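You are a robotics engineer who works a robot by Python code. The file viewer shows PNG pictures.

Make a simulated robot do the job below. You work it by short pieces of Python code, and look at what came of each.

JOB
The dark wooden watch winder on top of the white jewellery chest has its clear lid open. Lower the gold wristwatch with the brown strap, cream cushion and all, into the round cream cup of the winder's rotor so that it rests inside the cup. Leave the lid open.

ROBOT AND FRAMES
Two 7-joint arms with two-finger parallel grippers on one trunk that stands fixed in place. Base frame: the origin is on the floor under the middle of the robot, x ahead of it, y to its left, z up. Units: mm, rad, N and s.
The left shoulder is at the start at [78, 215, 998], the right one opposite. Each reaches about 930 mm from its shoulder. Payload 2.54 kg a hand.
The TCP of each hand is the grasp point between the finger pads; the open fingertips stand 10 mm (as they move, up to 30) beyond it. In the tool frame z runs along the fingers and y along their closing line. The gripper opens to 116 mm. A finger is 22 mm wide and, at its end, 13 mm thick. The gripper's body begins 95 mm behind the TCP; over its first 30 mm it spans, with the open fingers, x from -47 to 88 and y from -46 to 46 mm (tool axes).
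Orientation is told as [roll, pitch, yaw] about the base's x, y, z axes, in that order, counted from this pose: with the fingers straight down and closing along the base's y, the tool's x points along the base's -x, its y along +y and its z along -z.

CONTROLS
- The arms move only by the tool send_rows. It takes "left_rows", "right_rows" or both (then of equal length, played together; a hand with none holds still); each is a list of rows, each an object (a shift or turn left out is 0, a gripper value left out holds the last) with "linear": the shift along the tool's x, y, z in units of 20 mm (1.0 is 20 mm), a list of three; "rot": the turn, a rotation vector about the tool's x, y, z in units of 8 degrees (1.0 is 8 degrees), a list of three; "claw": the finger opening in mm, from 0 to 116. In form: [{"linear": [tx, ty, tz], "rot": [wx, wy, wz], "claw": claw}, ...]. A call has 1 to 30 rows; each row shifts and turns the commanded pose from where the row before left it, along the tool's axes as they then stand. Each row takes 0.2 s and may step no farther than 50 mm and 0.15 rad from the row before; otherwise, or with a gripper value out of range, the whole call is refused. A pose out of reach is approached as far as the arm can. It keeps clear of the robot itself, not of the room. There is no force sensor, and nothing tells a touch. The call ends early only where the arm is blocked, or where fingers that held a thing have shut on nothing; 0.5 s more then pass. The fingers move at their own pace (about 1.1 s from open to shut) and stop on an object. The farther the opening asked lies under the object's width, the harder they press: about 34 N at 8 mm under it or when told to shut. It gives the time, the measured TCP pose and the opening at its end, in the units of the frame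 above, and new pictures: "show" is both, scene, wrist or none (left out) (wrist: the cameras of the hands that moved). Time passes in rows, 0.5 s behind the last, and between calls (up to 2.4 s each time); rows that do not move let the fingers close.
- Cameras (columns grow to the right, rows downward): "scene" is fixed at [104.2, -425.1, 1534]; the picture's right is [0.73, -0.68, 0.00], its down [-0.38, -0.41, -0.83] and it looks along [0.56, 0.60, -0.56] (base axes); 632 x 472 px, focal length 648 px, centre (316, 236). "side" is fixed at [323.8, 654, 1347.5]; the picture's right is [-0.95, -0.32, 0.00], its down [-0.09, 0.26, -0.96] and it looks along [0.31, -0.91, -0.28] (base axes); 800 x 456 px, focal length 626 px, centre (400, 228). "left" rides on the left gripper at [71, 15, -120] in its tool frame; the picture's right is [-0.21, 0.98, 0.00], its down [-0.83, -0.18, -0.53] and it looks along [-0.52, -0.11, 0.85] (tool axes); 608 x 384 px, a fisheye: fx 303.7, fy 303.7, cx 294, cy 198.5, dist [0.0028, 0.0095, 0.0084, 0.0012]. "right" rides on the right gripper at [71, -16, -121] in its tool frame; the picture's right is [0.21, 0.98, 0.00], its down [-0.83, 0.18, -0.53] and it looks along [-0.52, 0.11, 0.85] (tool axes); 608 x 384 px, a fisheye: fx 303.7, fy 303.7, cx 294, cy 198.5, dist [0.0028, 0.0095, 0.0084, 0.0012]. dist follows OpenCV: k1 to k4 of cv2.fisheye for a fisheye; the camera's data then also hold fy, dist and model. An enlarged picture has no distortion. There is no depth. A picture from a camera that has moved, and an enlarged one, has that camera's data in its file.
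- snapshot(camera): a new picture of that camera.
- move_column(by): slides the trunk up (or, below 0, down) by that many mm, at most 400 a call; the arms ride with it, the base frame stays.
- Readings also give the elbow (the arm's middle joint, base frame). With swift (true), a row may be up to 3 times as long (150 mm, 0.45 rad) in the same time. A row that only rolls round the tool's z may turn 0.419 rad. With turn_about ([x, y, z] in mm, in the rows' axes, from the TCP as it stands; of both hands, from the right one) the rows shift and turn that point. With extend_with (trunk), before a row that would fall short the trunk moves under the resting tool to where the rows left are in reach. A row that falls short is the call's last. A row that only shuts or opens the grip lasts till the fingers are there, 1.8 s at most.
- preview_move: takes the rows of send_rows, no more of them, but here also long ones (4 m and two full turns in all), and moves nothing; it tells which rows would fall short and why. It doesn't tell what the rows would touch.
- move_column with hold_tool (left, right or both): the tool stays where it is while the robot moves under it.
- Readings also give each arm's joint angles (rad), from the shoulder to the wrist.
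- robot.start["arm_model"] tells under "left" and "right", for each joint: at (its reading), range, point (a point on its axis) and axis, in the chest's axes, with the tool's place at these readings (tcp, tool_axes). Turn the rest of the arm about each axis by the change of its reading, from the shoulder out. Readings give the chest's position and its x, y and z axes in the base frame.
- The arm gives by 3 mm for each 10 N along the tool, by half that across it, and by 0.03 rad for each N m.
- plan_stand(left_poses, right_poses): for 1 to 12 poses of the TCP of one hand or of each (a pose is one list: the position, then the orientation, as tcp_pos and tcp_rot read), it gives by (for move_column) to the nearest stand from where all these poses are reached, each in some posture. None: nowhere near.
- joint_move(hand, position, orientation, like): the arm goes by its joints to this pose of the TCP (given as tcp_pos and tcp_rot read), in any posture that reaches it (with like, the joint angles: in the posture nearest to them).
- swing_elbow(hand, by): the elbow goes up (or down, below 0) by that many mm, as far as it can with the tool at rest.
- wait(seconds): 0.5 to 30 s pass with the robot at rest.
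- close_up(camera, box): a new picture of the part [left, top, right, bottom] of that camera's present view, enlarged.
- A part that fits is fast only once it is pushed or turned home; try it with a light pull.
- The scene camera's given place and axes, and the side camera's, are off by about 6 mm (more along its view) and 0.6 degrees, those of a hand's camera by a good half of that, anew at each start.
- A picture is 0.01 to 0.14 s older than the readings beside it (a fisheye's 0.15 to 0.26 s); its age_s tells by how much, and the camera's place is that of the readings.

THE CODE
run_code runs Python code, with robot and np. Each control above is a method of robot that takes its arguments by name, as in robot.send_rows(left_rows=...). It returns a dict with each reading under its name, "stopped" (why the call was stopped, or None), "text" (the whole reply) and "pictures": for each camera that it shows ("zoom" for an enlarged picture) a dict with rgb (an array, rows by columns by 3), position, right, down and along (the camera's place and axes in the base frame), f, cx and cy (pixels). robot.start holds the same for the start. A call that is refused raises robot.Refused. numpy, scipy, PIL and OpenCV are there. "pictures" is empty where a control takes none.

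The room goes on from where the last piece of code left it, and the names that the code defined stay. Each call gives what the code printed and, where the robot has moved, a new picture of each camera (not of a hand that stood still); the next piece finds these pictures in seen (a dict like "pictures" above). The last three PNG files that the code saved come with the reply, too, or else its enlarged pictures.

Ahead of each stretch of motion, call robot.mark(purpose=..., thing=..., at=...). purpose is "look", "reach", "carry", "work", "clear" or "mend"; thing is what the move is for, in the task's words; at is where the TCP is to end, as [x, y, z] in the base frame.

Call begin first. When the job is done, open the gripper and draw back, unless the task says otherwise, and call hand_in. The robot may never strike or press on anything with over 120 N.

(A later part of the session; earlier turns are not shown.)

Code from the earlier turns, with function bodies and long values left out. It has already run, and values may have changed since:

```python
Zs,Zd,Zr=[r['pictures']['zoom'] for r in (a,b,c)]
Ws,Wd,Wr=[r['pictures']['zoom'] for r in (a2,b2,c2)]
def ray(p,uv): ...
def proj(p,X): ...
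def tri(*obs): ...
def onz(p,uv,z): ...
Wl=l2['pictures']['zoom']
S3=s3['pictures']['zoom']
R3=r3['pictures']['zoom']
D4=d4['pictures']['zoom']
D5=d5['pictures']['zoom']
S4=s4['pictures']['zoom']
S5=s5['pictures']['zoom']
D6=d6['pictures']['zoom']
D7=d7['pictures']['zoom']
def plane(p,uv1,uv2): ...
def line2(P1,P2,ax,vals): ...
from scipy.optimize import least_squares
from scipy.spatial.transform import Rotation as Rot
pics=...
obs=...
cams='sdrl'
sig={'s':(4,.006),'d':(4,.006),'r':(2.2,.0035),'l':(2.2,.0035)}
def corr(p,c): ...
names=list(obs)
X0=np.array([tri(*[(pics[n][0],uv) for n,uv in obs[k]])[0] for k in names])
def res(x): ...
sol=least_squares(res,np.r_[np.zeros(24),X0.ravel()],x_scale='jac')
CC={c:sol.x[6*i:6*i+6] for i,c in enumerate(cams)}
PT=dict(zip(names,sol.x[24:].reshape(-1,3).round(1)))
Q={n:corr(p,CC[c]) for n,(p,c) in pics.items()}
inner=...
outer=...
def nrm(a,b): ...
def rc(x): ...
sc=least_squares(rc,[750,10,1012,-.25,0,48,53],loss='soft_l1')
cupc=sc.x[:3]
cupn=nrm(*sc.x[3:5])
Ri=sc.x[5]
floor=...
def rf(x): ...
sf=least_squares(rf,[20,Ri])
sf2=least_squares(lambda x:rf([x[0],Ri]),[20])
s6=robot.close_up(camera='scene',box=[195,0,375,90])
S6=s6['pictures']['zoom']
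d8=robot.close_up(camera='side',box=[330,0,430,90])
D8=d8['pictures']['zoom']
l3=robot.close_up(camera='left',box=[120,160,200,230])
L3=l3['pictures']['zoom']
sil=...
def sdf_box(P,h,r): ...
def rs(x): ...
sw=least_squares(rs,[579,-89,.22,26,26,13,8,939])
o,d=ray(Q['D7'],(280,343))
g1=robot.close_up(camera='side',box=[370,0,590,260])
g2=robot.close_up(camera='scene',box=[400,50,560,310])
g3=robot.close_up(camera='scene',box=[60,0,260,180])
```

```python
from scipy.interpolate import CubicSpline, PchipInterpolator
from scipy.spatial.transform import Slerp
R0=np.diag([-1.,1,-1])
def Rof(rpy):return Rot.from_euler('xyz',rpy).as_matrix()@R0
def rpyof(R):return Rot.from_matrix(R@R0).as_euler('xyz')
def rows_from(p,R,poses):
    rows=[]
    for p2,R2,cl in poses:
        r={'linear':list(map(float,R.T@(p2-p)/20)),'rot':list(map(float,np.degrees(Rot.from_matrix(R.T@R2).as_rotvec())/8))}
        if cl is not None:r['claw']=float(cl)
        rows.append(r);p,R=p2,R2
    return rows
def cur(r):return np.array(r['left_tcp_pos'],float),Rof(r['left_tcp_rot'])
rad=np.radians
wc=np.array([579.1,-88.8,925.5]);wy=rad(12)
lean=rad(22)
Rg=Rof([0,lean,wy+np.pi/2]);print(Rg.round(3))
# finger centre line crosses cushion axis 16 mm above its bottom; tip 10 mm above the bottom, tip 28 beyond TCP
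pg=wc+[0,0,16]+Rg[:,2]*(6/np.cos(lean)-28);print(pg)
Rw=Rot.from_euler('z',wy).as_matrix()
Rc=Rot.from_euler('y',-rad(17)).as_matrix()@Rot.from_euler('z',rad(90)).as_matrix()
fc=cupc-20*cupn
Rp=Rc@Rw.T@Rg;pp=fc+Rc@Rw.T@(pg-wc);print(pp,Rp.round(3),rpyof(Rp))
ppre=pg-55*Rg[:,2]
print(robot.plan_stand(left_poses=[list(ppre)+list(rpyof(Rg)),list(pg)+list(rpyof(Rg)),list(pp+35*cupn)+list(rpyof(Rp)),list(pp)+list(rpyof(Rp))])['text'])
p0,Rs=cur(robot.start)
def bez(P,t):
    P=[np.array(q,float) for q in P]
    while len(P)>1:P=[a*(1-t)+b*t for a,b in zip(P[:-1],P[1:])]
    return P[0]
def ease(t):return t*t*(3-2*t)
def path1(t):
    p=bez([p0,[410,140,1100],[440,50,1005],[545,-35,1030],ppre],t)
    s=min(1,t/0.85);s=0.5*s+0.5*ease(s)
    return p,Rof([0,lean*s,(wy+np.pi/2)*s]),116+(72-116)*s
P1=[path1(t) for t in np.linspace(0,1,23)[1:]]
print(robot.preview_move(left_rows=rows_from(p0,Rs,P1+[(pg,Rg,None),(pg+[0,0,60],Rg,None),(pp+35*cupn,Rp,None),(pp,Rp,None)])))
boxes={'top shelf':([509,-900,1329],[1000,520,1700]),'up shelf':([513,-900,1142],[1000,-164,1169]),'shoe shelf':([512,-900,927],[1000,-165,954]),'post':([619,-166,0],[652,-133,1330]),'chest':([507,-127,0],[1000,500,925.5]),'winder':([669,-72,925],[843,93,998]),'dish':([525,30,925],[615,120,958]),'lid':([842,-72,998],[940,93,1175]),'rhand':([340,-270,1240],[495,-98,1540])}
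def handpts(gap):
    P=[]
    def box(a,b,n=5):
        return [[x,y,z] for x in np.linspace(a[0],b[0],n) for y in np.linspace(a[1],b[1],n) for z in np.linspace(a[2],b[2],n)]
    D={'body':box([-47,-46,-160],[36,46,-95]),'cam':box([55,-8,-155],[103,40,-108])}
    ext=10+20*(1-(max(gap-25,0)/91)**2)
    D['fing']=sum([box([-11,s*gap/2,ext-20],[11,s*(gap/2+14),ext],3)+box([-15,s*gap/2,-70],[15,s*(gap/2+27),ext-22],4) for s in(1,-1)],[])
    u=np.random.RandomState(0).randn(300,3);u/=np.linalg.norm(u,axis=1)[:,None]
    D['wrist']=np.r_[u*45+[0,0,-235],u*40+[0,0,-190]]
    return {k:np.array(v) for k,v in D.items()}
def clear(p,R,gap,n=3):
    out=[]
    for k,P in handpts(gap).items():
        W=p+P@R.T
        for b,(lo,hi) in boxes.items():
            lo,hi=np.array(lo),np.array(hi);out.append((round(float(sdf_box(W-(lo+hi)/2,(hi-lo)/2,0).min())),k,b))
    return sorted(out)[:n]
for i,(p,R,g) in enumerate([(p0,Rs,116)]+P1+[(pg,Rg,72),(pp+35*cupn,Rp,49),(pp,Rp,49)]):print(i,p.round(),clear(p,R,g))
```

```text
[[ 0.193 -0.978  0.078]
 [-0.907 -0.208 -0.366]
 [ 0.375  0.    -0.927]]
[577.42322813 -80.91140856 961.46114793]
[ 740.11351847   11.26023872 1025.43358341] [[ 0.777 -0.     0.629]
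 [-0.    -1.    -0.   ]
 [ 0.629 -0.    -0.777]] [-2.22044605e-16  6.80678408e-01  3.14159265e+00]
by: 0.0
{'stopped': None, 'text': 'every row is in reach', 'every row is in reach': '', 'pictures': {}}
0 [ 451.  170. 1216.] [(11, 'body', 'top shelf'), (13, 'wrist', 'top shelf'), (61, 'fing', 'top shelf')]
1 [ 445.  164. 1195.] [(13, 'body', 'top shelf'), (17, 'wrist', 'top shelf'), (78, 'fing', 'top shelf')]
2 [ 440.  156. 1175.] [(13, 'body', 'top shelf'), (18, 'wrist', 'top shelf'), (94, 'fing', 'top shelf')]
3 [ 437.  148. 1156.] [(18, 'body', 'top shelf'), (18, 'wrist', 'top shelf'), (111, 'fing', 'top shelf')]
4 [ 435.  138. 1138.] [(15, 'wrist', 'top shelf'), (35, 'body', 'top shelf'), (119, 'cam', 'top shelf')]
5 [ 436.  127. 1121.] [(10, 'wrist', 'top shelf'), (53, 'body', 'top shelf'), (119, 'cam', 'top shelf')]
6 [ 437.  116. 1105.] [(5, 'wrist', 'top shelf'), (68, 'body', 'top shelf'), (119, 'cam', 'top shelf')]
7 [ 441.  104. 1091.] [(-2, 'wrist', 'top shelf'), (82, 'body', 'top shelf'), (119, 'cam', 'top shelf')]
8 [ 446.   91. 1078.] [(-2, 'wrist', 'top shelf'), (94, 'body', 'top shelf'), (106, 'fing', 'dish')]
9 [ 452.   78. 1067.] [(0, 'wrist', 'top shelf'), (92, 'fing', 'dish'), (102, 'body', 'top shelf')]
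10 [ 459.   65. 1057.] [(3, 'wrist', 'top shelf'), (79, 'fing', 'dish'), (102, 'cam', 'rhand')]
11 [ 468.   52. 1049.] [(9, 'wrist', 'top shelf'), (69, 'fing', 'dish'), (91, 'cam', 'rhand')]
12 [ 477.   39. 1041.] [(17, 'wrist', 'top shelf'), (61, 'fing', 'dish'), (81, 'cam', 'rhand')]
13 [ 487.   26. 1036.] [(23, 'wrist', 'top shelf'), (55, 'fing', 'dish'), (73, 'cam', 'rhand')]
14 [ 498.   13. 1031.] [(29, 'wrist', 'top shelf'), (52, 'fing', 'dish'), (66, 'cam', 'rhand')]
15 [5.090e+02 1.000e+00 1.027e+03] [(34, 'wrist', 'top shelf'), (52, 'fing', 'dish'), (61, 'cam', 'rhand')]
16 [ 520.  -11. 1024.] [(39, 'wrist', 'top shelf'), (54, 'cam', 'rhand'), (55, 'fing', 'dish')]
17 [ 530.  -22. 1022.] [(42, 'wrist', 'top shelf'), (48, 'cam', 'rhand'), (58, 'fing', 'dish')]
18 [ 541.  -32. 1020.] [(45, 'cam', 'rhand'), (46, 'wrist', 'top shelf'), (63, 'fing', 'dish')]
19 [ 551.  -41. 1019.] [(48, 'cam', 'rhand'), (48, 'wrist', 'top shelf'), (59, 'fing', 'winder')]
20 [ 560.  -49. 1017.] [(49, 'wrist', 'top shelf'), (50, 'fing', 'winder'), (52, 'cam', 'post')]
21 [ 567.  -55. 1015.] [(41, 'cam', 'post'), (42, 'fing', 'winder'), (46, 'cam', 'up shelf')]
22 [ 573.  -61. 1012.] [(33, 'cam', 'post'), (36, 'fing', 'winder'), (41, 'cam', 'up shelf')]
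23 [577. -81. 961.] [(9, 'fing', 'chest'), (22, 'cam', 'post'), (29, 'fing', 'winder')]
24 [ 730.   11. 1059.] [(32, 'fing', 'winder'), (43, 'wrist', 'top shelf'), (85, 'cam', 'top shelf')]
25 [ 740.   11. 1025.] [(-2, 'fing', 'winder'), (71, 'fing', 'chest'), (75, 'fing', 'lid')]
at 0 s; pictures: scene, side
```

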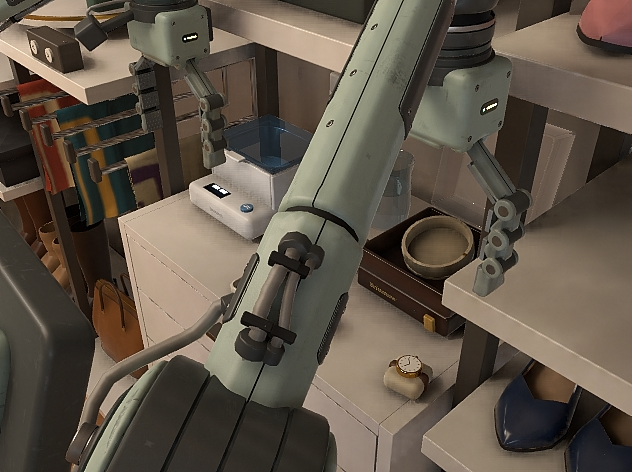

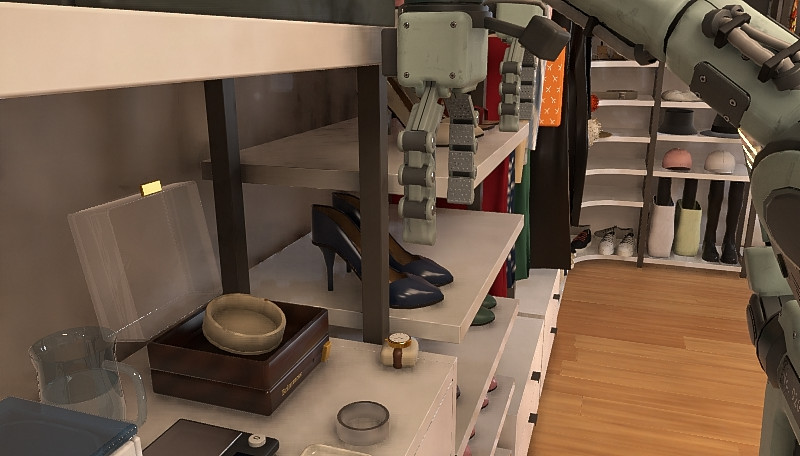

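```python
Rz=Rot.from_euler('z',wy+np.pi/2).as_matrix()
lv=Rot.from_matrix(Rg@R0@Rz.T).as_rotvec()
def path1(t):
    p=bez([p0,[400,155,1110],[400,100,1010],[450,30,1005],[555,-45,1030],ppre],t)
    s=min(1,t/0.85);s=0.4*s+0.6*ease(s)
    return p,Rot.from_rotvec(lv*s).as_matrix()@Rof([0,0,(wy+np.pi/2)*s]),116+(72-116)*s
ts=np.linspace(0,1,21)[1:];ts=0.6*ts+0.4*ease(ts)
P1=[path1(t) for t in ts]
rows=rows_from(p0,Rs,P1)
for i,((p,R,g),r) in enumerate(zip(P1,rows)):print(i,p.round(),round(g),round(np.linalg.norm(r['linear'])*20),round(rad(np.linalg.norm(r['rot'])*8),3),clear(p,R,g,2))
print(robot.preview_move(left_rows=rows)['text'])
```

```text
0 [ 443.  167. 1198.] 115 19 0.034 [(18, 'body', 'top shelf'), (21, 'wrist', 'top shelf')]
1 [ 435.  163. 1179.] 114 22 0.05 [(24, 'body', 'top shelf'), (29, 'wrist', 'top shelf')]
2 [ 429.  157. 1157.] 112 23 0.069 [(30, 'body', 'top shelf'), (37, 'wrist', 'top shelf')]
3 [ 423.  148. 1135.] 110 24 0.09 [(44, 'wrist', 'top shelf'), (45, 'body', 'top shelf')]
4 [ 420.  138. 1113.] 107 24 0.111 [(48, 'wrist', 'top shelf'), (62, 'body', 'top shelf')]
5 [ 419.  126. 1092.] 104 24 0.13 [(50, 'wrist', 'top shelf'), (80, 'body', 'top shelf')]
6 [ 421.  112. 1073.] 101 24 0.146 [(52, 'wrist', 'top shelf'), (98, 'body', 'top shelf')]
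7 [ 427.   96. 1057.] 97 23 0.158 [(54, 'wrist', 'top shelf'), (101, 'fing', 'dish')]
8 [ 435.   79. 1044.] 93 23 0.165 [(55, 'wrist', 'top shelf'), (82, 'fing', 'dish')]
9 [ 447.   61. 1034.] 89 24 0.165 [(54, 'wrist', 'top shelf'), (66, 'fing', 'dish')]
10 [ 461.   43. 1027.] 85 24 0.16 [(53, 'wrist', 'top shelf'), (54, 'fing', 'dish')]
11 [ 477.   25. 1022.] 82 24 0.148 [(45, 'fing', 'dish'), (50, 'wrist', 'top shelf')]
12 [ 494.    7. 1020.] 78 24 0.131 [(45, 'fing', 'dish'), (47, 'wrist', 'top shelf')]
13 [ 511.   -9. 1019.] 76 23 0.109 [(46, 'wrist', 'top shelf'), (50, 'fing', 'dish')]
14 [ 527.  -23. 1019.] 74 22 0.085 [(46, 'wrist', 'top shelf'), (50, 'cam', 'rhand')]
15 [ 541.  -35. 1019.] 72 19 0.06 [(45, 'cam', 'rhand'), (48, 'wrist', 'top shelf')]
16 [ 553.  -45. 1018.] 72 16 0.011 [(49, 'cam', 'rhand'), (49, 'wrist', 'top shelf')]
17 [ 563.  -52. 1017.] 72 12 0.0 [(47, 'cam', 'post'), (47, 'fing', 'winder')]
18 [ 569.  -58. 1015.] 72 9 0.0 [(38, 'cam', 'post'), (40, 'fing', 'winder')]
19 [ 573.  -61. 1012.] 72 6 0.0 [(33, 'cam', 'post'), (36, 'fing', 'winder')]
every row is in reach
at 0 s; pictures: scene, side
```

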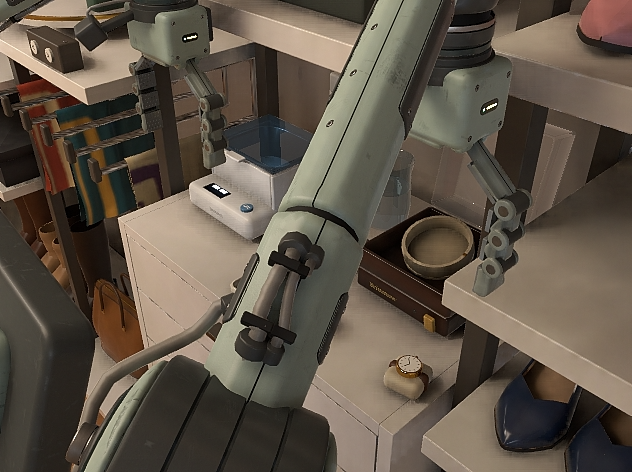

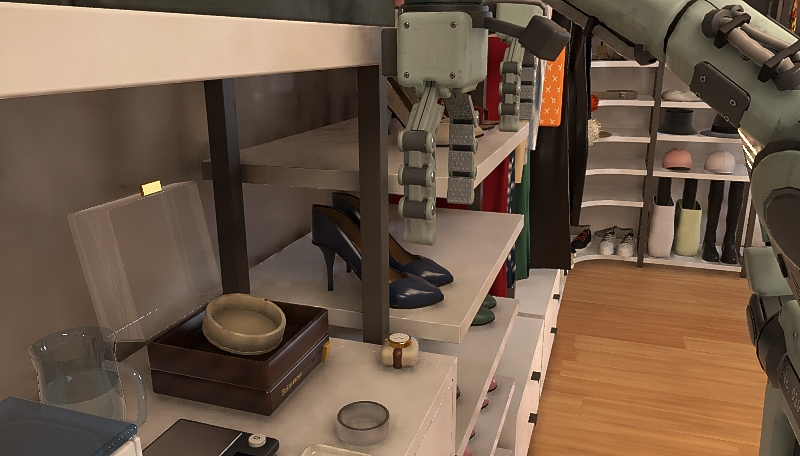

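```python
ts=np.linspace(0,1,25)[1:];ts=0.6*ts+0.4*ease(ts)
P1=[path1(t) for t in ts]
rows=rows_from(p0,Rs,P1)
print(max(rad(np.linalg.norm(r['rot'])*8) for r in rows))
robot.mark(purpose='reach',thing='gold wristwatch on its cream cushion',at=[float(v) for v in pg.round(1)])
r1=robot.send_rows(left_rows=rows[:13]);print(r1['text']);print(P1[12][0],rpyof(P1[12][1]),P1[12][2])
```

```text
0.1380247108148574
time: 3.1
left_tcp_pos: [459.1, 44.8, 1025.8]
left_tcp_rot: [-0.138, 0.221, 1.211]
left_finger_gap: 86.0
left_joint angles: [2.583, 0.55, -2.091, 1.796, -0.653, 1.283, -0.935]
left_elbow: [248.2, 383.4, 1253.9]
right_tcp_pos: [444.8, -184.1, 1252.8]
right_tcp_rot: [0.0, -0.001, 0.001]
right_finger_gap: 116.0
right_joint angles: [2.922, 0.279, -2.512, 1.082, -0.391, 2.009, -2.719]
right_elbow: [167.4, -300.5, 1324.8]
left joints allow a turn about the tool's z of: [2.269, -4.363]
trunk travel left (down, up): [-234.0, 55.0]
chest position: [48.2, -0.3, 998.2]
chest axes: [[1.0, 0.0, 0.0001], [0.0, 1.0, -0.0001], [-0.0001, 0.0001, 1.0]]
[ 458.40076608   45.9814914  1027.63520248] [-0.14181503  0.22330497  1.2075884 ] 85.75981835282589
at 3 s; pictures: scene, left, side
```

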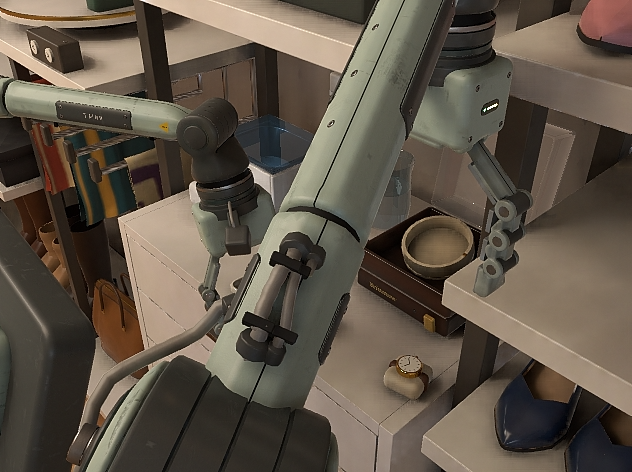

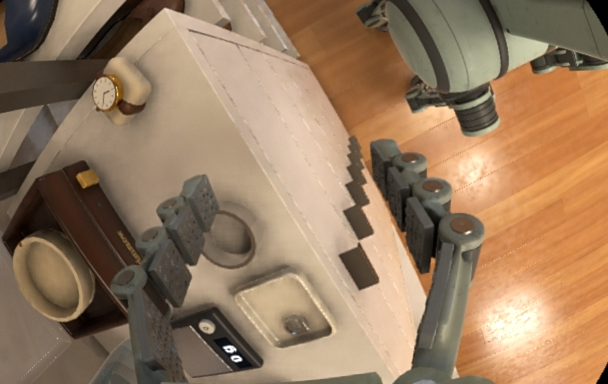

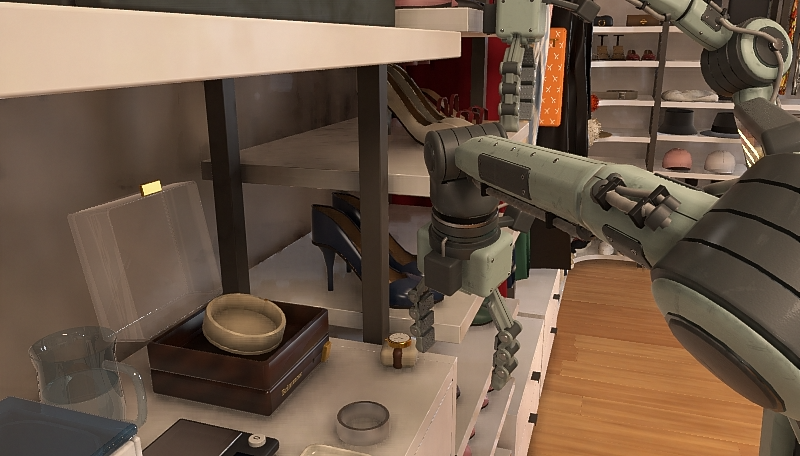

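```python
A1=robot.close_up(camera='left',box=[80,50,160,130])['pictures']['zoom']
A2=robot.close_up(camera='left',box=[0,215,115,330])['pictures']['zoom']
A0=seen['left']
r2=robot.send_rows(left_rows=rows[13:]);print(r2['text']);print(ppre,rpyof(Rg))
```

```text
time: 5.8
left_tcp_pos: [572.8, -60.8, 1013.0]
left_tcp_rot: [-0.003, 0.382, 1.779]
left_finger_gap: 71.9
left_joint angles: [2.388, 0.215, -2.143, 1.349, -0.527, 1.164, -0.552]
left_elbow: [321.1, 276.3, 1244.9]
right_tcp_pos: [444.8, -184.1, 1252.9]
right_tcp_rot: [0.0, -0.001, 0.001]
right_finger_gap: 116.0
right_joint angles: [2.922, 0.278, -2.512, 1.079, -0.391, 2.011, -2.719]
right_elbow: [168.7, -299.0, 1325.9]
left joints allow a turn about the tool's z of: [2.793, -3.84]
trunk travel left (down, up): [-234.0, 55.0]
chest position: [48.3, -0.4, 997.6]
chest axes: [[1.0, 0.0, 0.0001], [0.0, 1.0, -0.0001], [-0.0001, 0.0001, 1.0]]
[ 573.13954817  -60.75827883 1012.45625993] [0.         0.38397244 1.78023584]
at 6 s; pictures: scene, left, side, 030_zoom.png, 031_zoom.png
```

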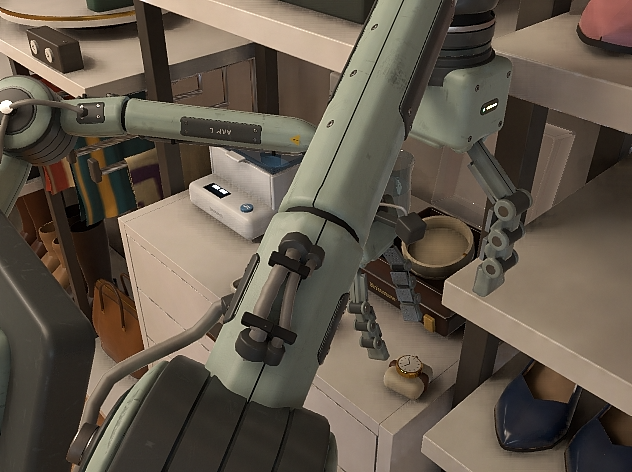

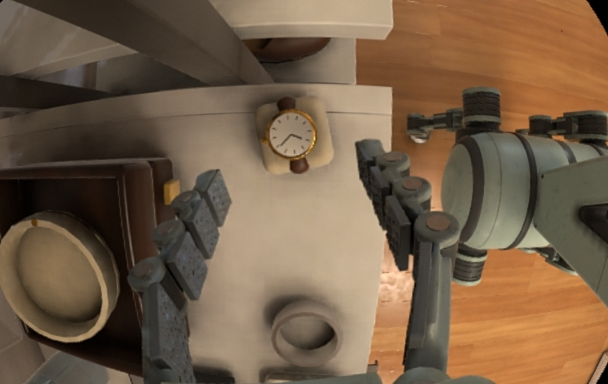

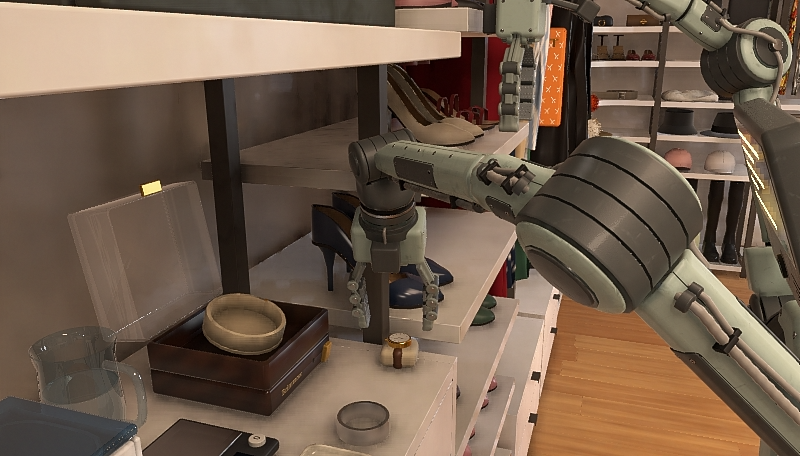

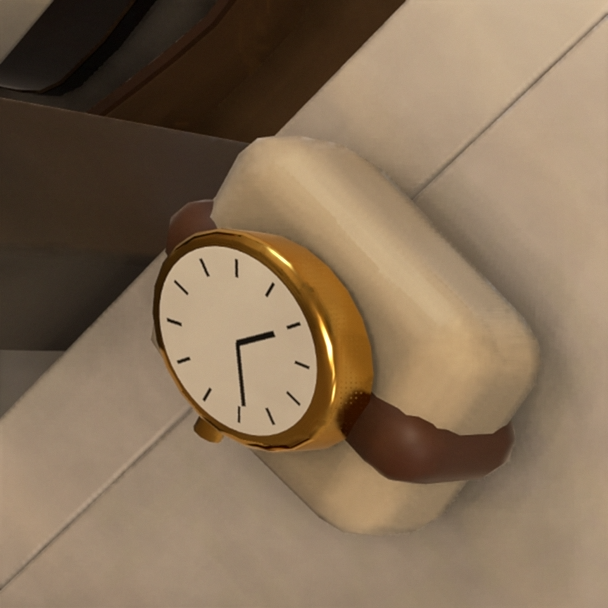

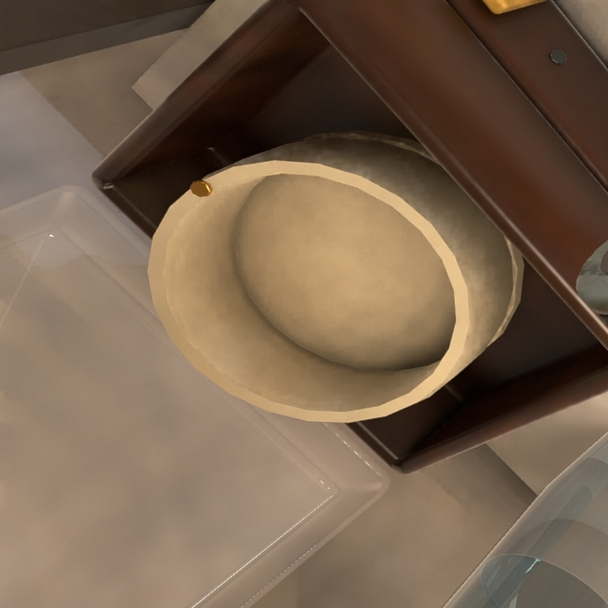

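```python
B0=seen['left']
B1=robot.close_up(camera='left',box=[185,60,395,230])['pictures']['zoom']
B2=robot.close_up(camera='scene',box=[340,290,460,405])['pictures']['zoom']
B3=robot.close_up(camera='side',box=[330,280,460,375])['pictures']['zoom']
```

```text
at 6 s; pictures: 034_zoom.png, 035_zoom.png, 036_zoom.png
```

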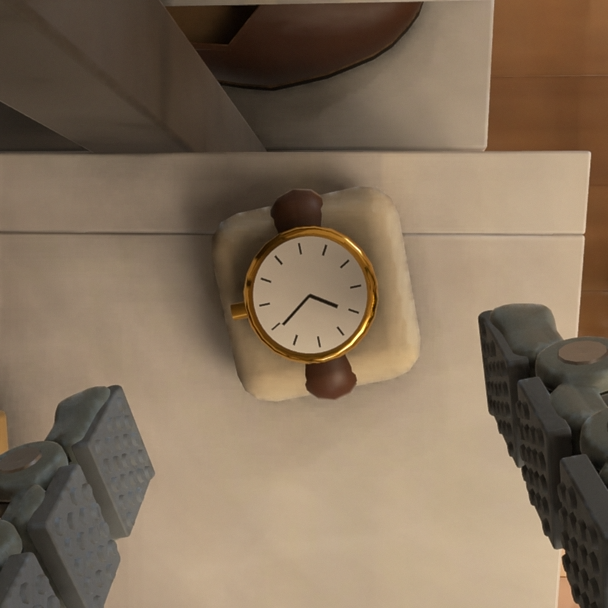

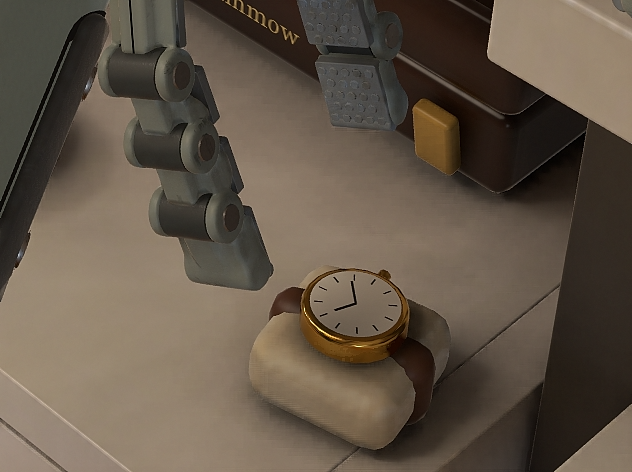

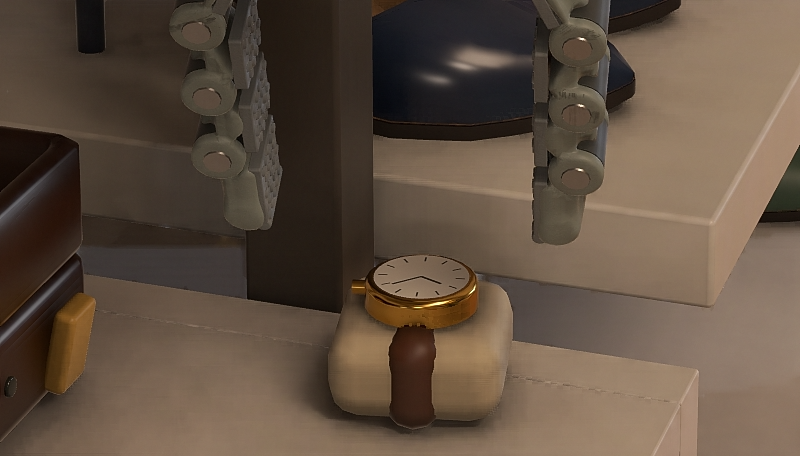

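```python
B4=robot.close_up(camera='left',box=[0,205,135,345])['pictures']['zoom']
B5=robot.close_up(camera='left',box=[330,10,430,130])['pictures']['zoom']
B6=robot.close_up(camera='left',box=[245,85,345,185])['pictures']['zoom']
```

```text
at 6 s; pictures: 037_zoom.png, 038_zoom.png, 039_zoom.png
```

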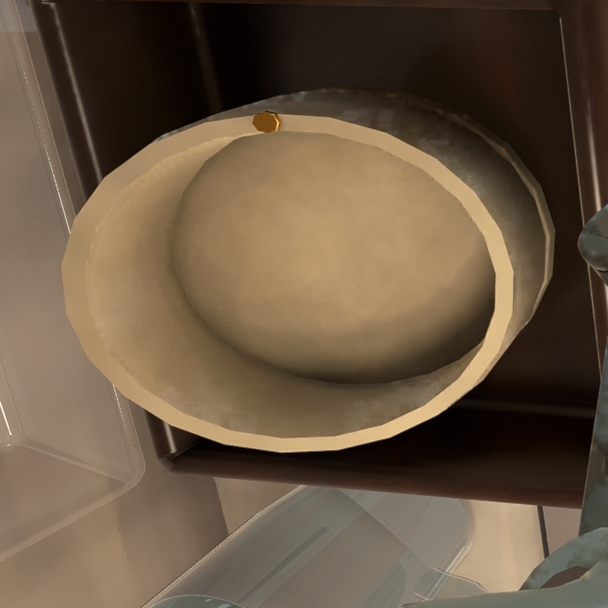

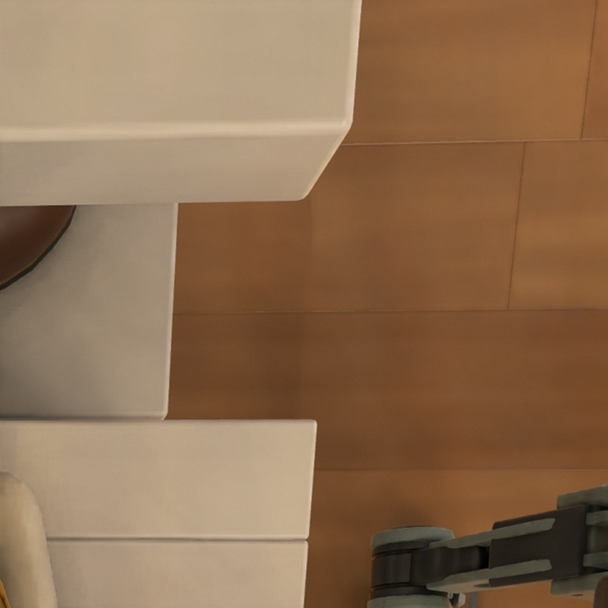

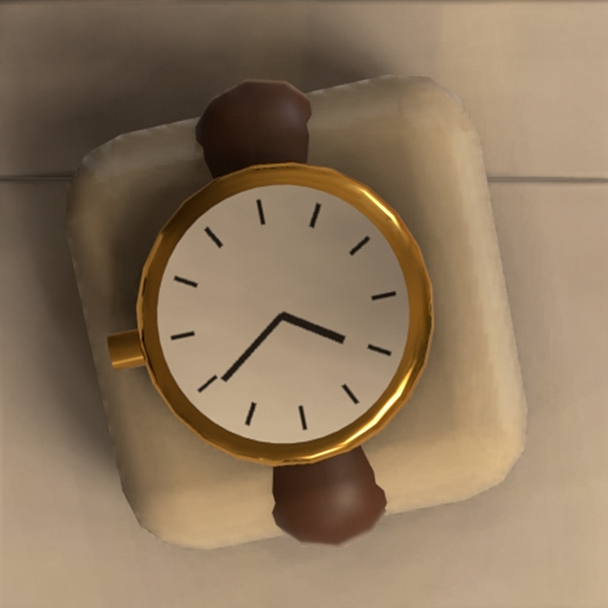

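```python
pics.update({'A1':(A1,'l'),'A2':(A2,'l'),'B1':(B1,'l'),'B2':(B2,'s'),'B3':(B3,'d'),'B4':(B4,'l'),'B5':(B5,'l'),'B6':(B6,'l'),'L3':(L3,'l')})
obs['dial']+=[('A1',(238,344)),('B6',(283,316))]
obs['pin']+=[('A2',(200,188)),('B4',(265,122))]
obs['led']+=[('A2',(559,57))]
obs['cc']+=[('B5',(316,421)),('L3',(43,88))]
obs['seam']+=[('B5',(307,540)),('L3',(123,69))]
obs['sst']+=[('B5',(350,124))];obs['ssb']+=[('B5',(303,198))]
def corr2(p,c):
    A=np.array([p['right'],p['down'],p['along']],float).T
    return corr(p,np.r_[A@c[:3],A@c[3:]])
p2,R2=cur(r2)
fobs=[((1,-1),'B1',(119,386)),((-1,-1),'B1',(155,473)),((1,-1),'B2',(391,128)),((-1,-1),'B2',(332,126)),((-1,-1),'B3',(270,229)),((1,1),'B1',(479,314)),((-1,1),'B1',(488,412)),((1,1),'B2',(273,268)),((-1,1),'B3',(533,241))]
def res(x):
    C={c:x[6*i:6*i+6] for i,c in enumerate(cams)};X=x[27:].reshape(-1,3);r=[]
    for c in cams:r+=list(C[c][:3]/sig[c][0])+list(C[c][3:]/sig[c][1])
    def add(n,P,uv,s):
        p=corr2(pics[n][0],C[pics[n][1]]);dist=np.linalg.norm(P-p['position']);cs=(P-p['position'])@p['along']/dist
        r.extend((proj(p,P)[0]-uv)*dist*cs**1.5/p['f']/s)
    for k,P in zip(names,X):
        for n,uv in obs[k]:add(n,P,uv,0.6 if k in('dial','pin','led') else 1.0)
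    for (sx,sy),n,uv in fobs:add(n,p2+R2@[sx*x[24],sy*x[25],x[26]],uv,0.7)
    r.append((x[25]-36)/0.7)
    return np.array(r)
sol=least_squares(res,np.r_[np.zeros(24),11,36,27,np.array([PT[k] for k in names]).ravel()],x_scale='jac')
CC={c:sol.x[6*i:6*i+6] for i,c in enumerate(cams)}
np.set_printoptions(suppress=True)
print(sol.cost,{c:v.round(4) for c,v in CC.items()},'finger',sol.x[24:27])
PT=dict(zip(names,sol.x[27:].reshape(-1,3).round(1)));print(PT)
Q={n:corr2(p,CC[c]) for n,(p,c) in pics.items()}
inner['B4']=[(87,290),(110,205),(190,148),(320,133),(420,166),(485,240),(495,300),(440,390),(350,433),(240,433),(140,385)]
outer['B4']=[(62,270),(100,183),(210,120),(325,117),(435,156),(502,235),(513,300),(455,404),(340,450),(230,445),(120,393)]
inner['A2']=[(166,270),(190,208),(280,173),(380,198),(450,285),(440,362),(340,411),(240,385)]
outer['A2']=[(148,265),(170,205),(280,160),(390,190),(465,280),(455,368),(340,422),(235,396)]
sc=least_squares(rc,sc.x,loss='soft_l1');print(sc.x.round(2),np.degrees(sc.x[3:5]),np.std(sc.fun))
cupc=sc.x[:3];cupn=nrm(*sc.x[3:5]);Ri=sc.x[5]
floor['B4']=[(172,240),(195,315),(260,365),(350,383),(440,365),(200,170)];floor['A2']=[(236,250),(265,320),(340,365),(400,369)]
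sf=least_squares(rf,[20,Ri]);print(sf.x,np.std(sf.fun))
sil['B6']=[(67,210),(83,157),(125,133),(390,75),(430,79),(468,112),(497,250),(526,430),(508,477),(460,501),(205,548),(145,530),(122,485),(90,325)]
sil['A1']=[(215,197),(255,140),(335,141),(430,220),(520,315),(540,360),(530,400),(420,525),(360,533),(320,515),(270,467)]
sw=least_squares(rs,sw.x);print(sw.x.round(2),np.degrees(sw.x[2]),np.std(sw.fun))
print('ticks',np.degrees(np.arctan2(*(onz(Q['B6'],(172,337),961)-onz(Q['B6'],(395,294),961))[1::-1])))
# finger profile from side view, on the plane tool x=-11
def ontool(p,uv,P,R,ax,v):
    o,d=ray(p,uv);o=R.T@(o-P);d=R.T@d;return (o+d*(v-o[ax])/d[ax]).round(1)
for uv in[(270,229),(250,230),(226,220),(222,185),(217,164),(192,160),(207,100),(182,92),(533,241),(575,238),(582,200),(575,180),(603,175),(577,115)]:print(uv,ontool(Q['B3'],uv,p2,R2,0,-11))
```

```text
27.175029244731498 {'s': array([ 1.2758, -0.1477, -5.6182,  0.0036,  0.0005,  0.0015]), 'd': array([-1.0049,  2.2083,  4.7225, -0.0013, -0.0017, -0.0018]), 'r': array([-0.3654, -2.6691, -4.121 , -0.001 , -0.0003,  0.0022]), 'l': array([ 1.391 , -1.1676, -0.1046,  0.0031,  0.002 , -0.0008])} finger [10.73876283 36.15118295 22.73874685]
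{'dial': array([577.3, -89.8, 960.2]), 'crown': array([595.7, -85.8, 956.3]), 'pin': array([ 750.4,  -37.9, 1013. ]), 'led': array([672.7, -19.2, 944.6]), 'cc': array([ 505.2, -128.3,  924.5]), 'seam': array([ 504.7, -107.5,  924. ]), 'sst': array([ 510.5, -166.9,  953.1]), 'ssb': array([ 510.2, -167.2,  925.8]), 'ust': array([ 512.8, -165.4, 1167.8]), 'usb': array([ 511.5, -166.2, 1140.9]), 'FR': array([676.6, -69.5, 997. ]), 'BL': array([838.9,  90.4, 995.1])}
[ 750.81   10.32 1012.15   -0.3    -0.01   45.3    50.28] [-17.239406    -0.44000539] 0.7795108252957994
[20.08484517 44.4947618 ] 0.8907975876748447
[576.98 -89.87   0.2   24.49  24.76  13.03   9.03 938.3 ] 11.464128826813667 0.4191492101814822
ticks 11.035354163034897
(270, 229) [-11.  -36.2  23.1]
(250, 230) [-11.  -41.8  23.9]
(226, 220) [-11.  -48.2  20.5]
(222, 185) [-11.  -48.2   6.7]
(217, 164) [-11.  -48.9  -1.3]
(192, 160) [-11.  -55.7  -2.4]
(207, 100) [-11.  -49.6 -25.4]
(182, 92) [-11.  -56.1 -27.9]
(533, 241) [-11.   36.2  22.1]
(575, 238) [-11.   47.7  20. ]
(582, 200) [-11.   49.7   5.1]
(575, 180) [-11.   47.9  -2.4]
(603, 175) [-11.   55.3  -4.9]
(577, 115) [-11.   48.6 -26.7]
at 6 s; pictures: none, as the robot has not moved
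```

```python
wc=np.array([577.1,-89.8,924.8]);wy=rad(11.3)
Rg=Rof([0,lean,wy+np.pi/2])
pg=wc+[0,0,16]+Rg[:,2]*(6.5/np.cos(lean)-27);print(pg,clear(pg,Rg,72))
def seg(pa,Ra,pb,Rb,ts,cl=None):
    w=Rot.from_matrix(Ra.T@Rb).as_rotvec()
    return [(pa+(pb-pa)*t,Ra@Rot.from_rotvec(w*t).as_matrix(),cl) for t in ts]
robot.mark(purpose='reach',thing='gold wristwatch on its cream cushion',at=[float(v) for v in pg.round(1)])
rw=rows_from(p2,R2,seg(p2,R2,pg,Rg,[.15,.38,.62,.82,.94,1]))+[{'claw':42}]
r3=robot.send_rows(left_rows=rw);print(r3['text'])
C1=robot.close_up(camera='left',box=[200,90,400,290])['pictures']['zoom']
C2=robot.close_up(camera='scene',box=[350,310,460,415])['pictures']['zoom']
C3=robot.close_up(camera='side',box=[340,295,460,380])['pictures']['zoom']
```

```text
[575.6327146  -82.45695391 959.33396407] [(7, 'fing', 'chest'), (25, 'cam', 'post'), (31, 'fing', 'winder')]
time: 8.2
left_tcp_pos: [576.6, -82.9, 958.3]
left_tcp_rot: [0.007, 0.387, 1.773]
left_finger_gap: 50.2
left_joint angles: [2.323, 0.173, -2.176, 1.391, -0.541, 1.042, -0.546]
left_elbow: [338.1, 260.4, 1228.6]
right_tcp_pos: [444.9, -184.1, 1252.8]
right_tcp_rot: [0.0, -0.001, 0.001]
right_finger_gap: 116.0
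right_joint angles: [2.922, 0.279, -2.512, 1.084, -0.391, 2.007, -2.719]
right_elbow: [169.7, -299.0, 1327.5]
left joints allow a turn about the tool's z of: [2.793, -3.84]
trunk travel left (down, up): [-234.0, 55.0]
chest position: [48.3, -0.1, 998.0]
chest axes: [[1.0, 0.0, 0.0], [0.0, 1.0, 0.0], [0.0, 0.0, 1.0]]
at 8 s; pictures: scene, left, side, 041_zoom.png, 042_zoom.png, 043_zoom.png
```

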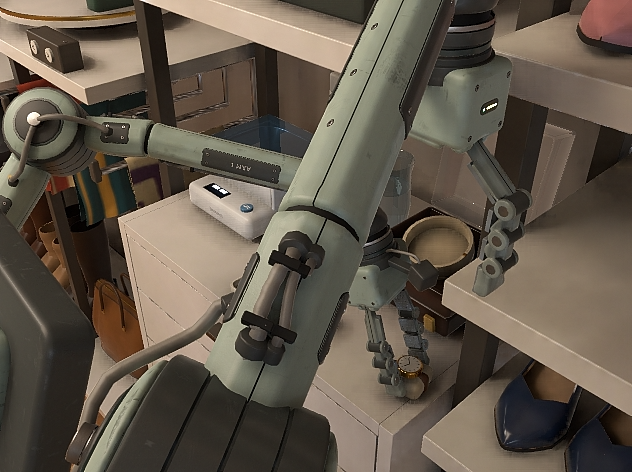

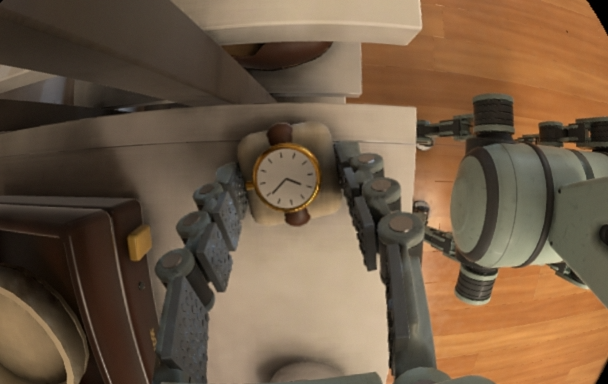

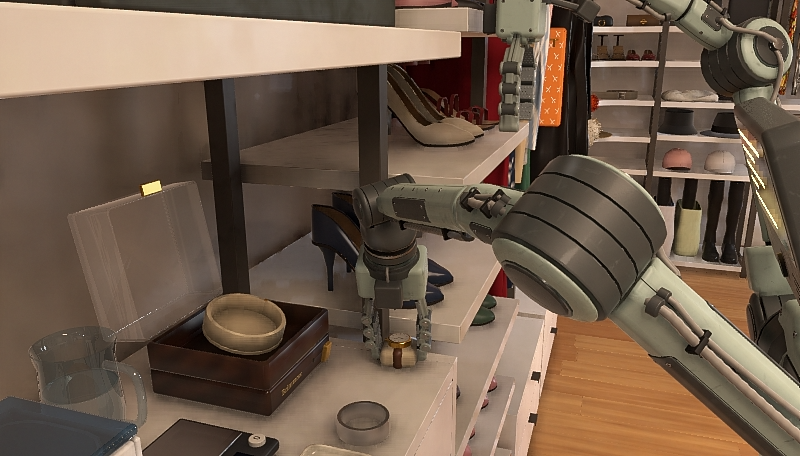

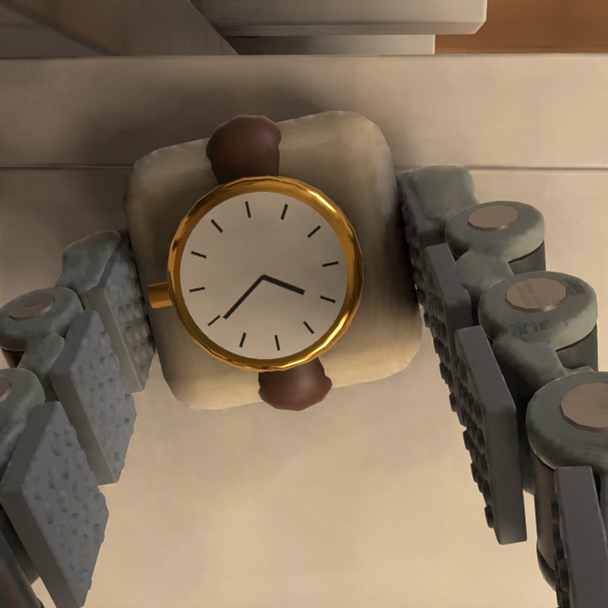

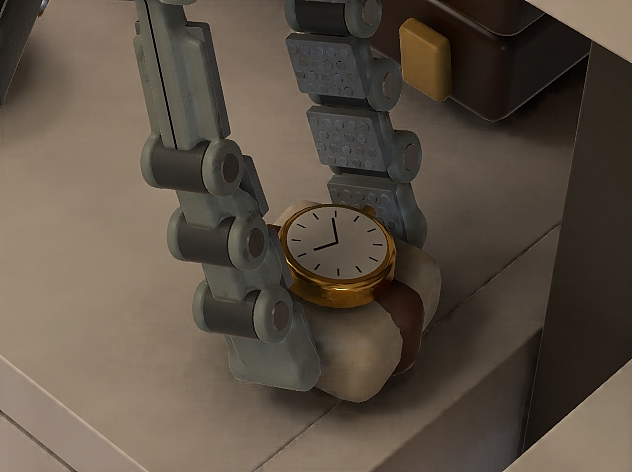

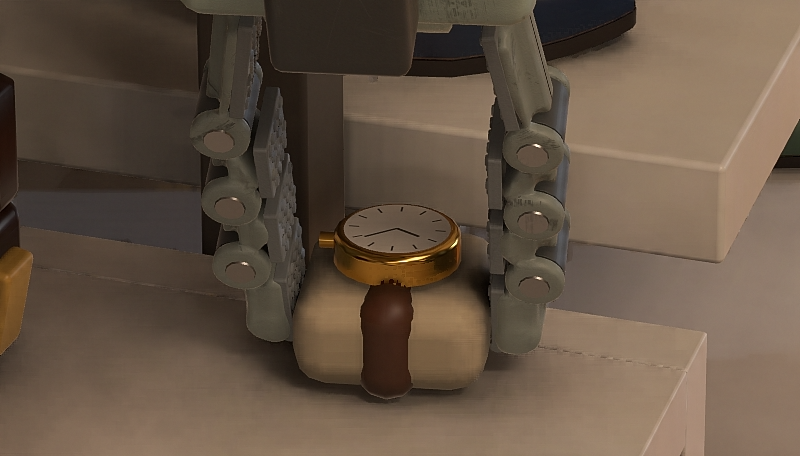

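```python
p3,R3_=cur(r3)
Rw=Rot.from_euler('z',wy).as_matrix()
oT=R3_.T@(wc-p3);print('cushion bottom in tool',oT);oT[1]=0
RT=R3_.T@Rw
cupn=nrm(rad(-17.1),0);fc=cupc-20*cupn
Rc=Rot.from_euler('y',-rad(17.1)).as_matrix()@Rot.from_euler('z',rad(85)).as_matrix()
Rp=Rc@RT.T;pp=fc-Rp@oT;print(pp,rpyof(Rp))
pabove=pp+32*cupn
Rz1=Rot.from_euler('z',rad(85)-wy).as_rotvec()
def path2(t):
    p=bez([p3,p3+[0,8,70],[590,-20,1075],[680,10,1075],pabove],t)
    s=np.clip((t-0.08)/0.87,0,1);s=0.3*s+0.7*ease(s)
    return p,Rot.from_euler('y',-rad(17.1)*s).as_matrix()@Rot.from_rotvec(Rz1*s).as_matrix()@R3_,None
cush=np.array([[x,y,z] for x in np.linspace(-25,25,7) for y in np.linspace(-28,28,7) for z in(0,13,27)])
th=np.linspace(0,2*np.pi,90);rim=np.array([cupc+Rc@[r*np.cos(a),r*np.sin(a),0] for a in th for r in(45,50)])
def cclear(p,R):
    W=p+(oT+cush@RT.T)@R.T;lo,hi=map(np.array,boxes['winder'])
    return round(sdf_box(W-(lo+hi)/2,(hi-lo)/2,0).min()),round(np.linalg.norm(W[:,None]-rim[None],axis=2).min())
ts=np.linspace(0,1,21)[1:];ts=0.4*ts+0.6*ease(ts)
P2=[path2(t) for t in ts];rows2=rows_from(p3,R3_,P2)
for i,((p,R,g),r) in enumerate(zip(P2,rows2)):print(i,p.round(),round(np.linalg.norm(r['linear'])*20),round(rad(np.linalg.norm(r['rot'])*8),3),cclear(p,R),clear(p,R,50,2))
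print(np.abs(P2[-1][1]-Rp).max(),robot.preview_move(left_rows=rows2)['text'])
```

```text
cushion bottom in tool [-6.29078098  0.66060351 33.61695521]
[ 740.31908851   11.1197347  1023.05174504] [-0.02419392  0.68426176  3.04320834]
0 [577. -82. 965.] 7 0.0 (68, 126) [(9, 'fing', 'chest'), (23, 'cam', 'post')]
1 [577. -80. 974.] 9 0.0 (67, 123) [(17, 'fing', 'chest'), (23, 'cam', 'post')]
2 [578. -77. 984.] 11 0.008 (66, 119) [(22, 'cam', 'post'), (28, 'fing', 'chest')]
3 [579. -73. 995.] 12 0.034 (63, 116) [(22, 'cam', 'post'), (29, 'cam', 'up shelf')]
4 [ 581.  -68. 1007.] 13 0.053 (58, 112) [(22, 'cam', 'post'), (32, 'cam', 'up shelf')]
5 [ 585.  -62. 1018.] 14 0.074 (49, 107) [(26, 'cam', 'post'), (37, 'cam', 'up shelf')]
6 [ 590.  -54. 1029.] 14 0.094 (39, 98) [(33, 'cam', 'post'), (35, 'fing', 'winder')]
7 [ 597.  -46. 1039.] 15 0.111 (32, 85) [(32, 'wrist', 'top shelf'), (34, 'fing', 'winder')]
8 [ 606.  -37. 1048.] 15 0.124 (28, 70) [(27, 'wrist', 'top shelf'), (36, 'fing', 'winder')]
9 [ 617.  -28. 1055.] 16 0.131 (30, 57) [(23, 'wrist', 'top shelf'), (36, 'fing', 'winder')]
10 [ 630.  -20. 1060.] 16 0.133 (34, 47) [(22, 'wrist', 'top shelf'), (37, 'fing', 'winder')]
11 [ 643.  -12. 1063.] 16 0.127 (36, 43) [(23, 'wrist', 'top shelf'), (39, 'fing', 'winder')]
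12 [ 658.   -6. 1065.] 16 0.116 (35, 42) [(26, 'wrist', 'top shelf'), (38, 'fing', 'winder')]
13 [ 672.   -0. 1066.] 15 0.1 (31, 39) [(29, 'wrist', 'top shelf'), (36, 'fing', 'winder')]
14 [ 686.    4. 1065.] 14 0.082 (27, 35) [(33, 'wrist', 'top shelf'), (35, 'fing', 'winder')]
15 [ 698.    7. 1063.] 13 0.062 (26, 30) [(34, 'fing', 'winder'), (37, 'wrist', 'top shelf')]
16 [ 709.    9. 1061.] 11 0.042 (24, 25) [(32, 'fing', 'winder'), (40, 'wrist', 'top shelf')]
17 [ 719.   10. 1058.] 10 0.026 (21, 20) [(30, 'fing', 'winder'), (44, 'wrist', 'top shelf')]
18 [ 726.   11. 1056.] 8 0.003 (19, 16) [(28, 'fing', 'winder'), (46, 'wrist', 'top shelf')]
19 [ 731.   11. 1054.] 5 0.0 (17, 14) [(26, 'fing', 'winder'), (48, 'wrist', 'top shelf')]
2.914335439641036e-16 every row is in reach
at 8 s; pictures: scene, side
```

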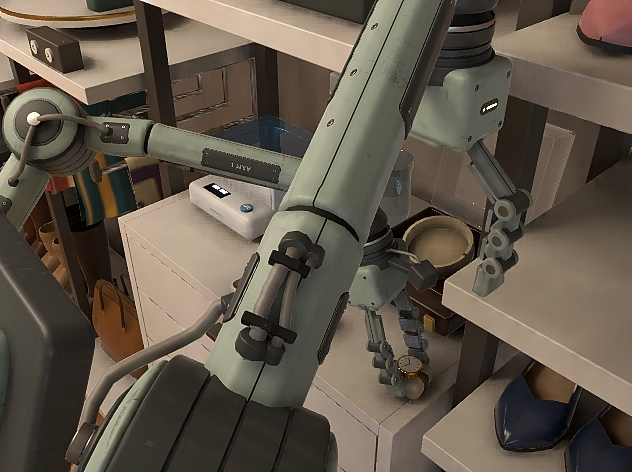

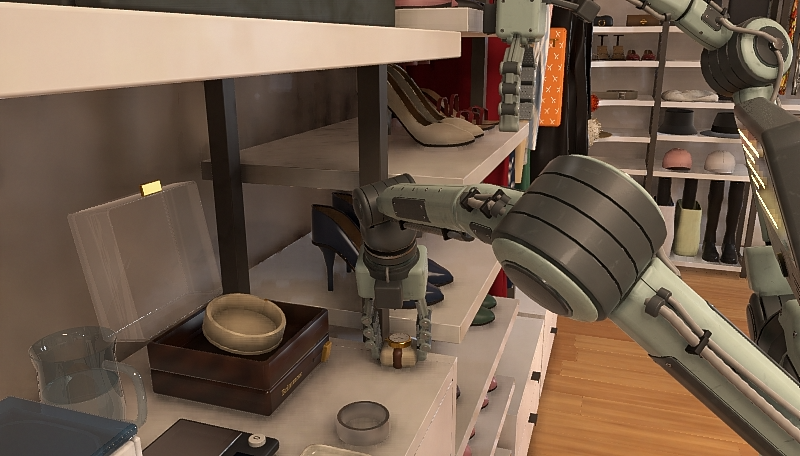

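```python
robot.mark(purpose='carry',thing='gold wristwatch on its cream cushion, into the cream cup of the winder',at=[float(v) for v in pp.round(1)])
r4=robot.send_rows(left_rows=rows2);print(r4['text']);print(pabove,rpyof(Rp))
E1=robot.close_up(camera='left',box=[190,60,400,270])['pictures']['zoom']
E2=robot.close_up(camera='scene',box=[380,175,495,290])['pictures']['zoom']
E3=robot.close_up(camera='side',box=[180,255,330,370])['pictures']['zoom']
```

```text
time: 12.7
left_tcp_pos: [729.3, 10.2, 1054.3]
left_tcp_rot: [-0.033, 0.689, 3.036]
left_finger_gap: 50.2
left_joint angles: [2.372, 0.143, -2.196, 1.215, -1.194, 1.026, 0.848]
left_elbow: [329.8, 248.0, 1237.7]
right_tcp_pos: [444.9, -184.1, 1252.9]
right_tcp_rot: [0.0, -0.001, 0.001]
right_finger_gap: 116.0
right_joint angles: [2.92, 0.278, -2.512, 1.079, -0.391, 2.011, -2.719]
right_elbow: [168.4, -299.7, 1327.5]
left joints allow a turn about the tool's z of: [3.84, -2.269]
trunk travel left (down, up): [-234.0, 55.0]
chest position: [46.4, -0.6, 996.7]
chest axes: [[1.0, 0.0, 0.0], [0.0, 1.0, 0.0], [0.0, 0.0, 1.0]]
[ 730.9097981    11.1197347  1053.63712151] [-0.02419392  0.68426176  3.04320834]
at 13 s; pictures: scene, left, side, 048_zoom.png, 049_zoom.png, 050_zoom.png
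```

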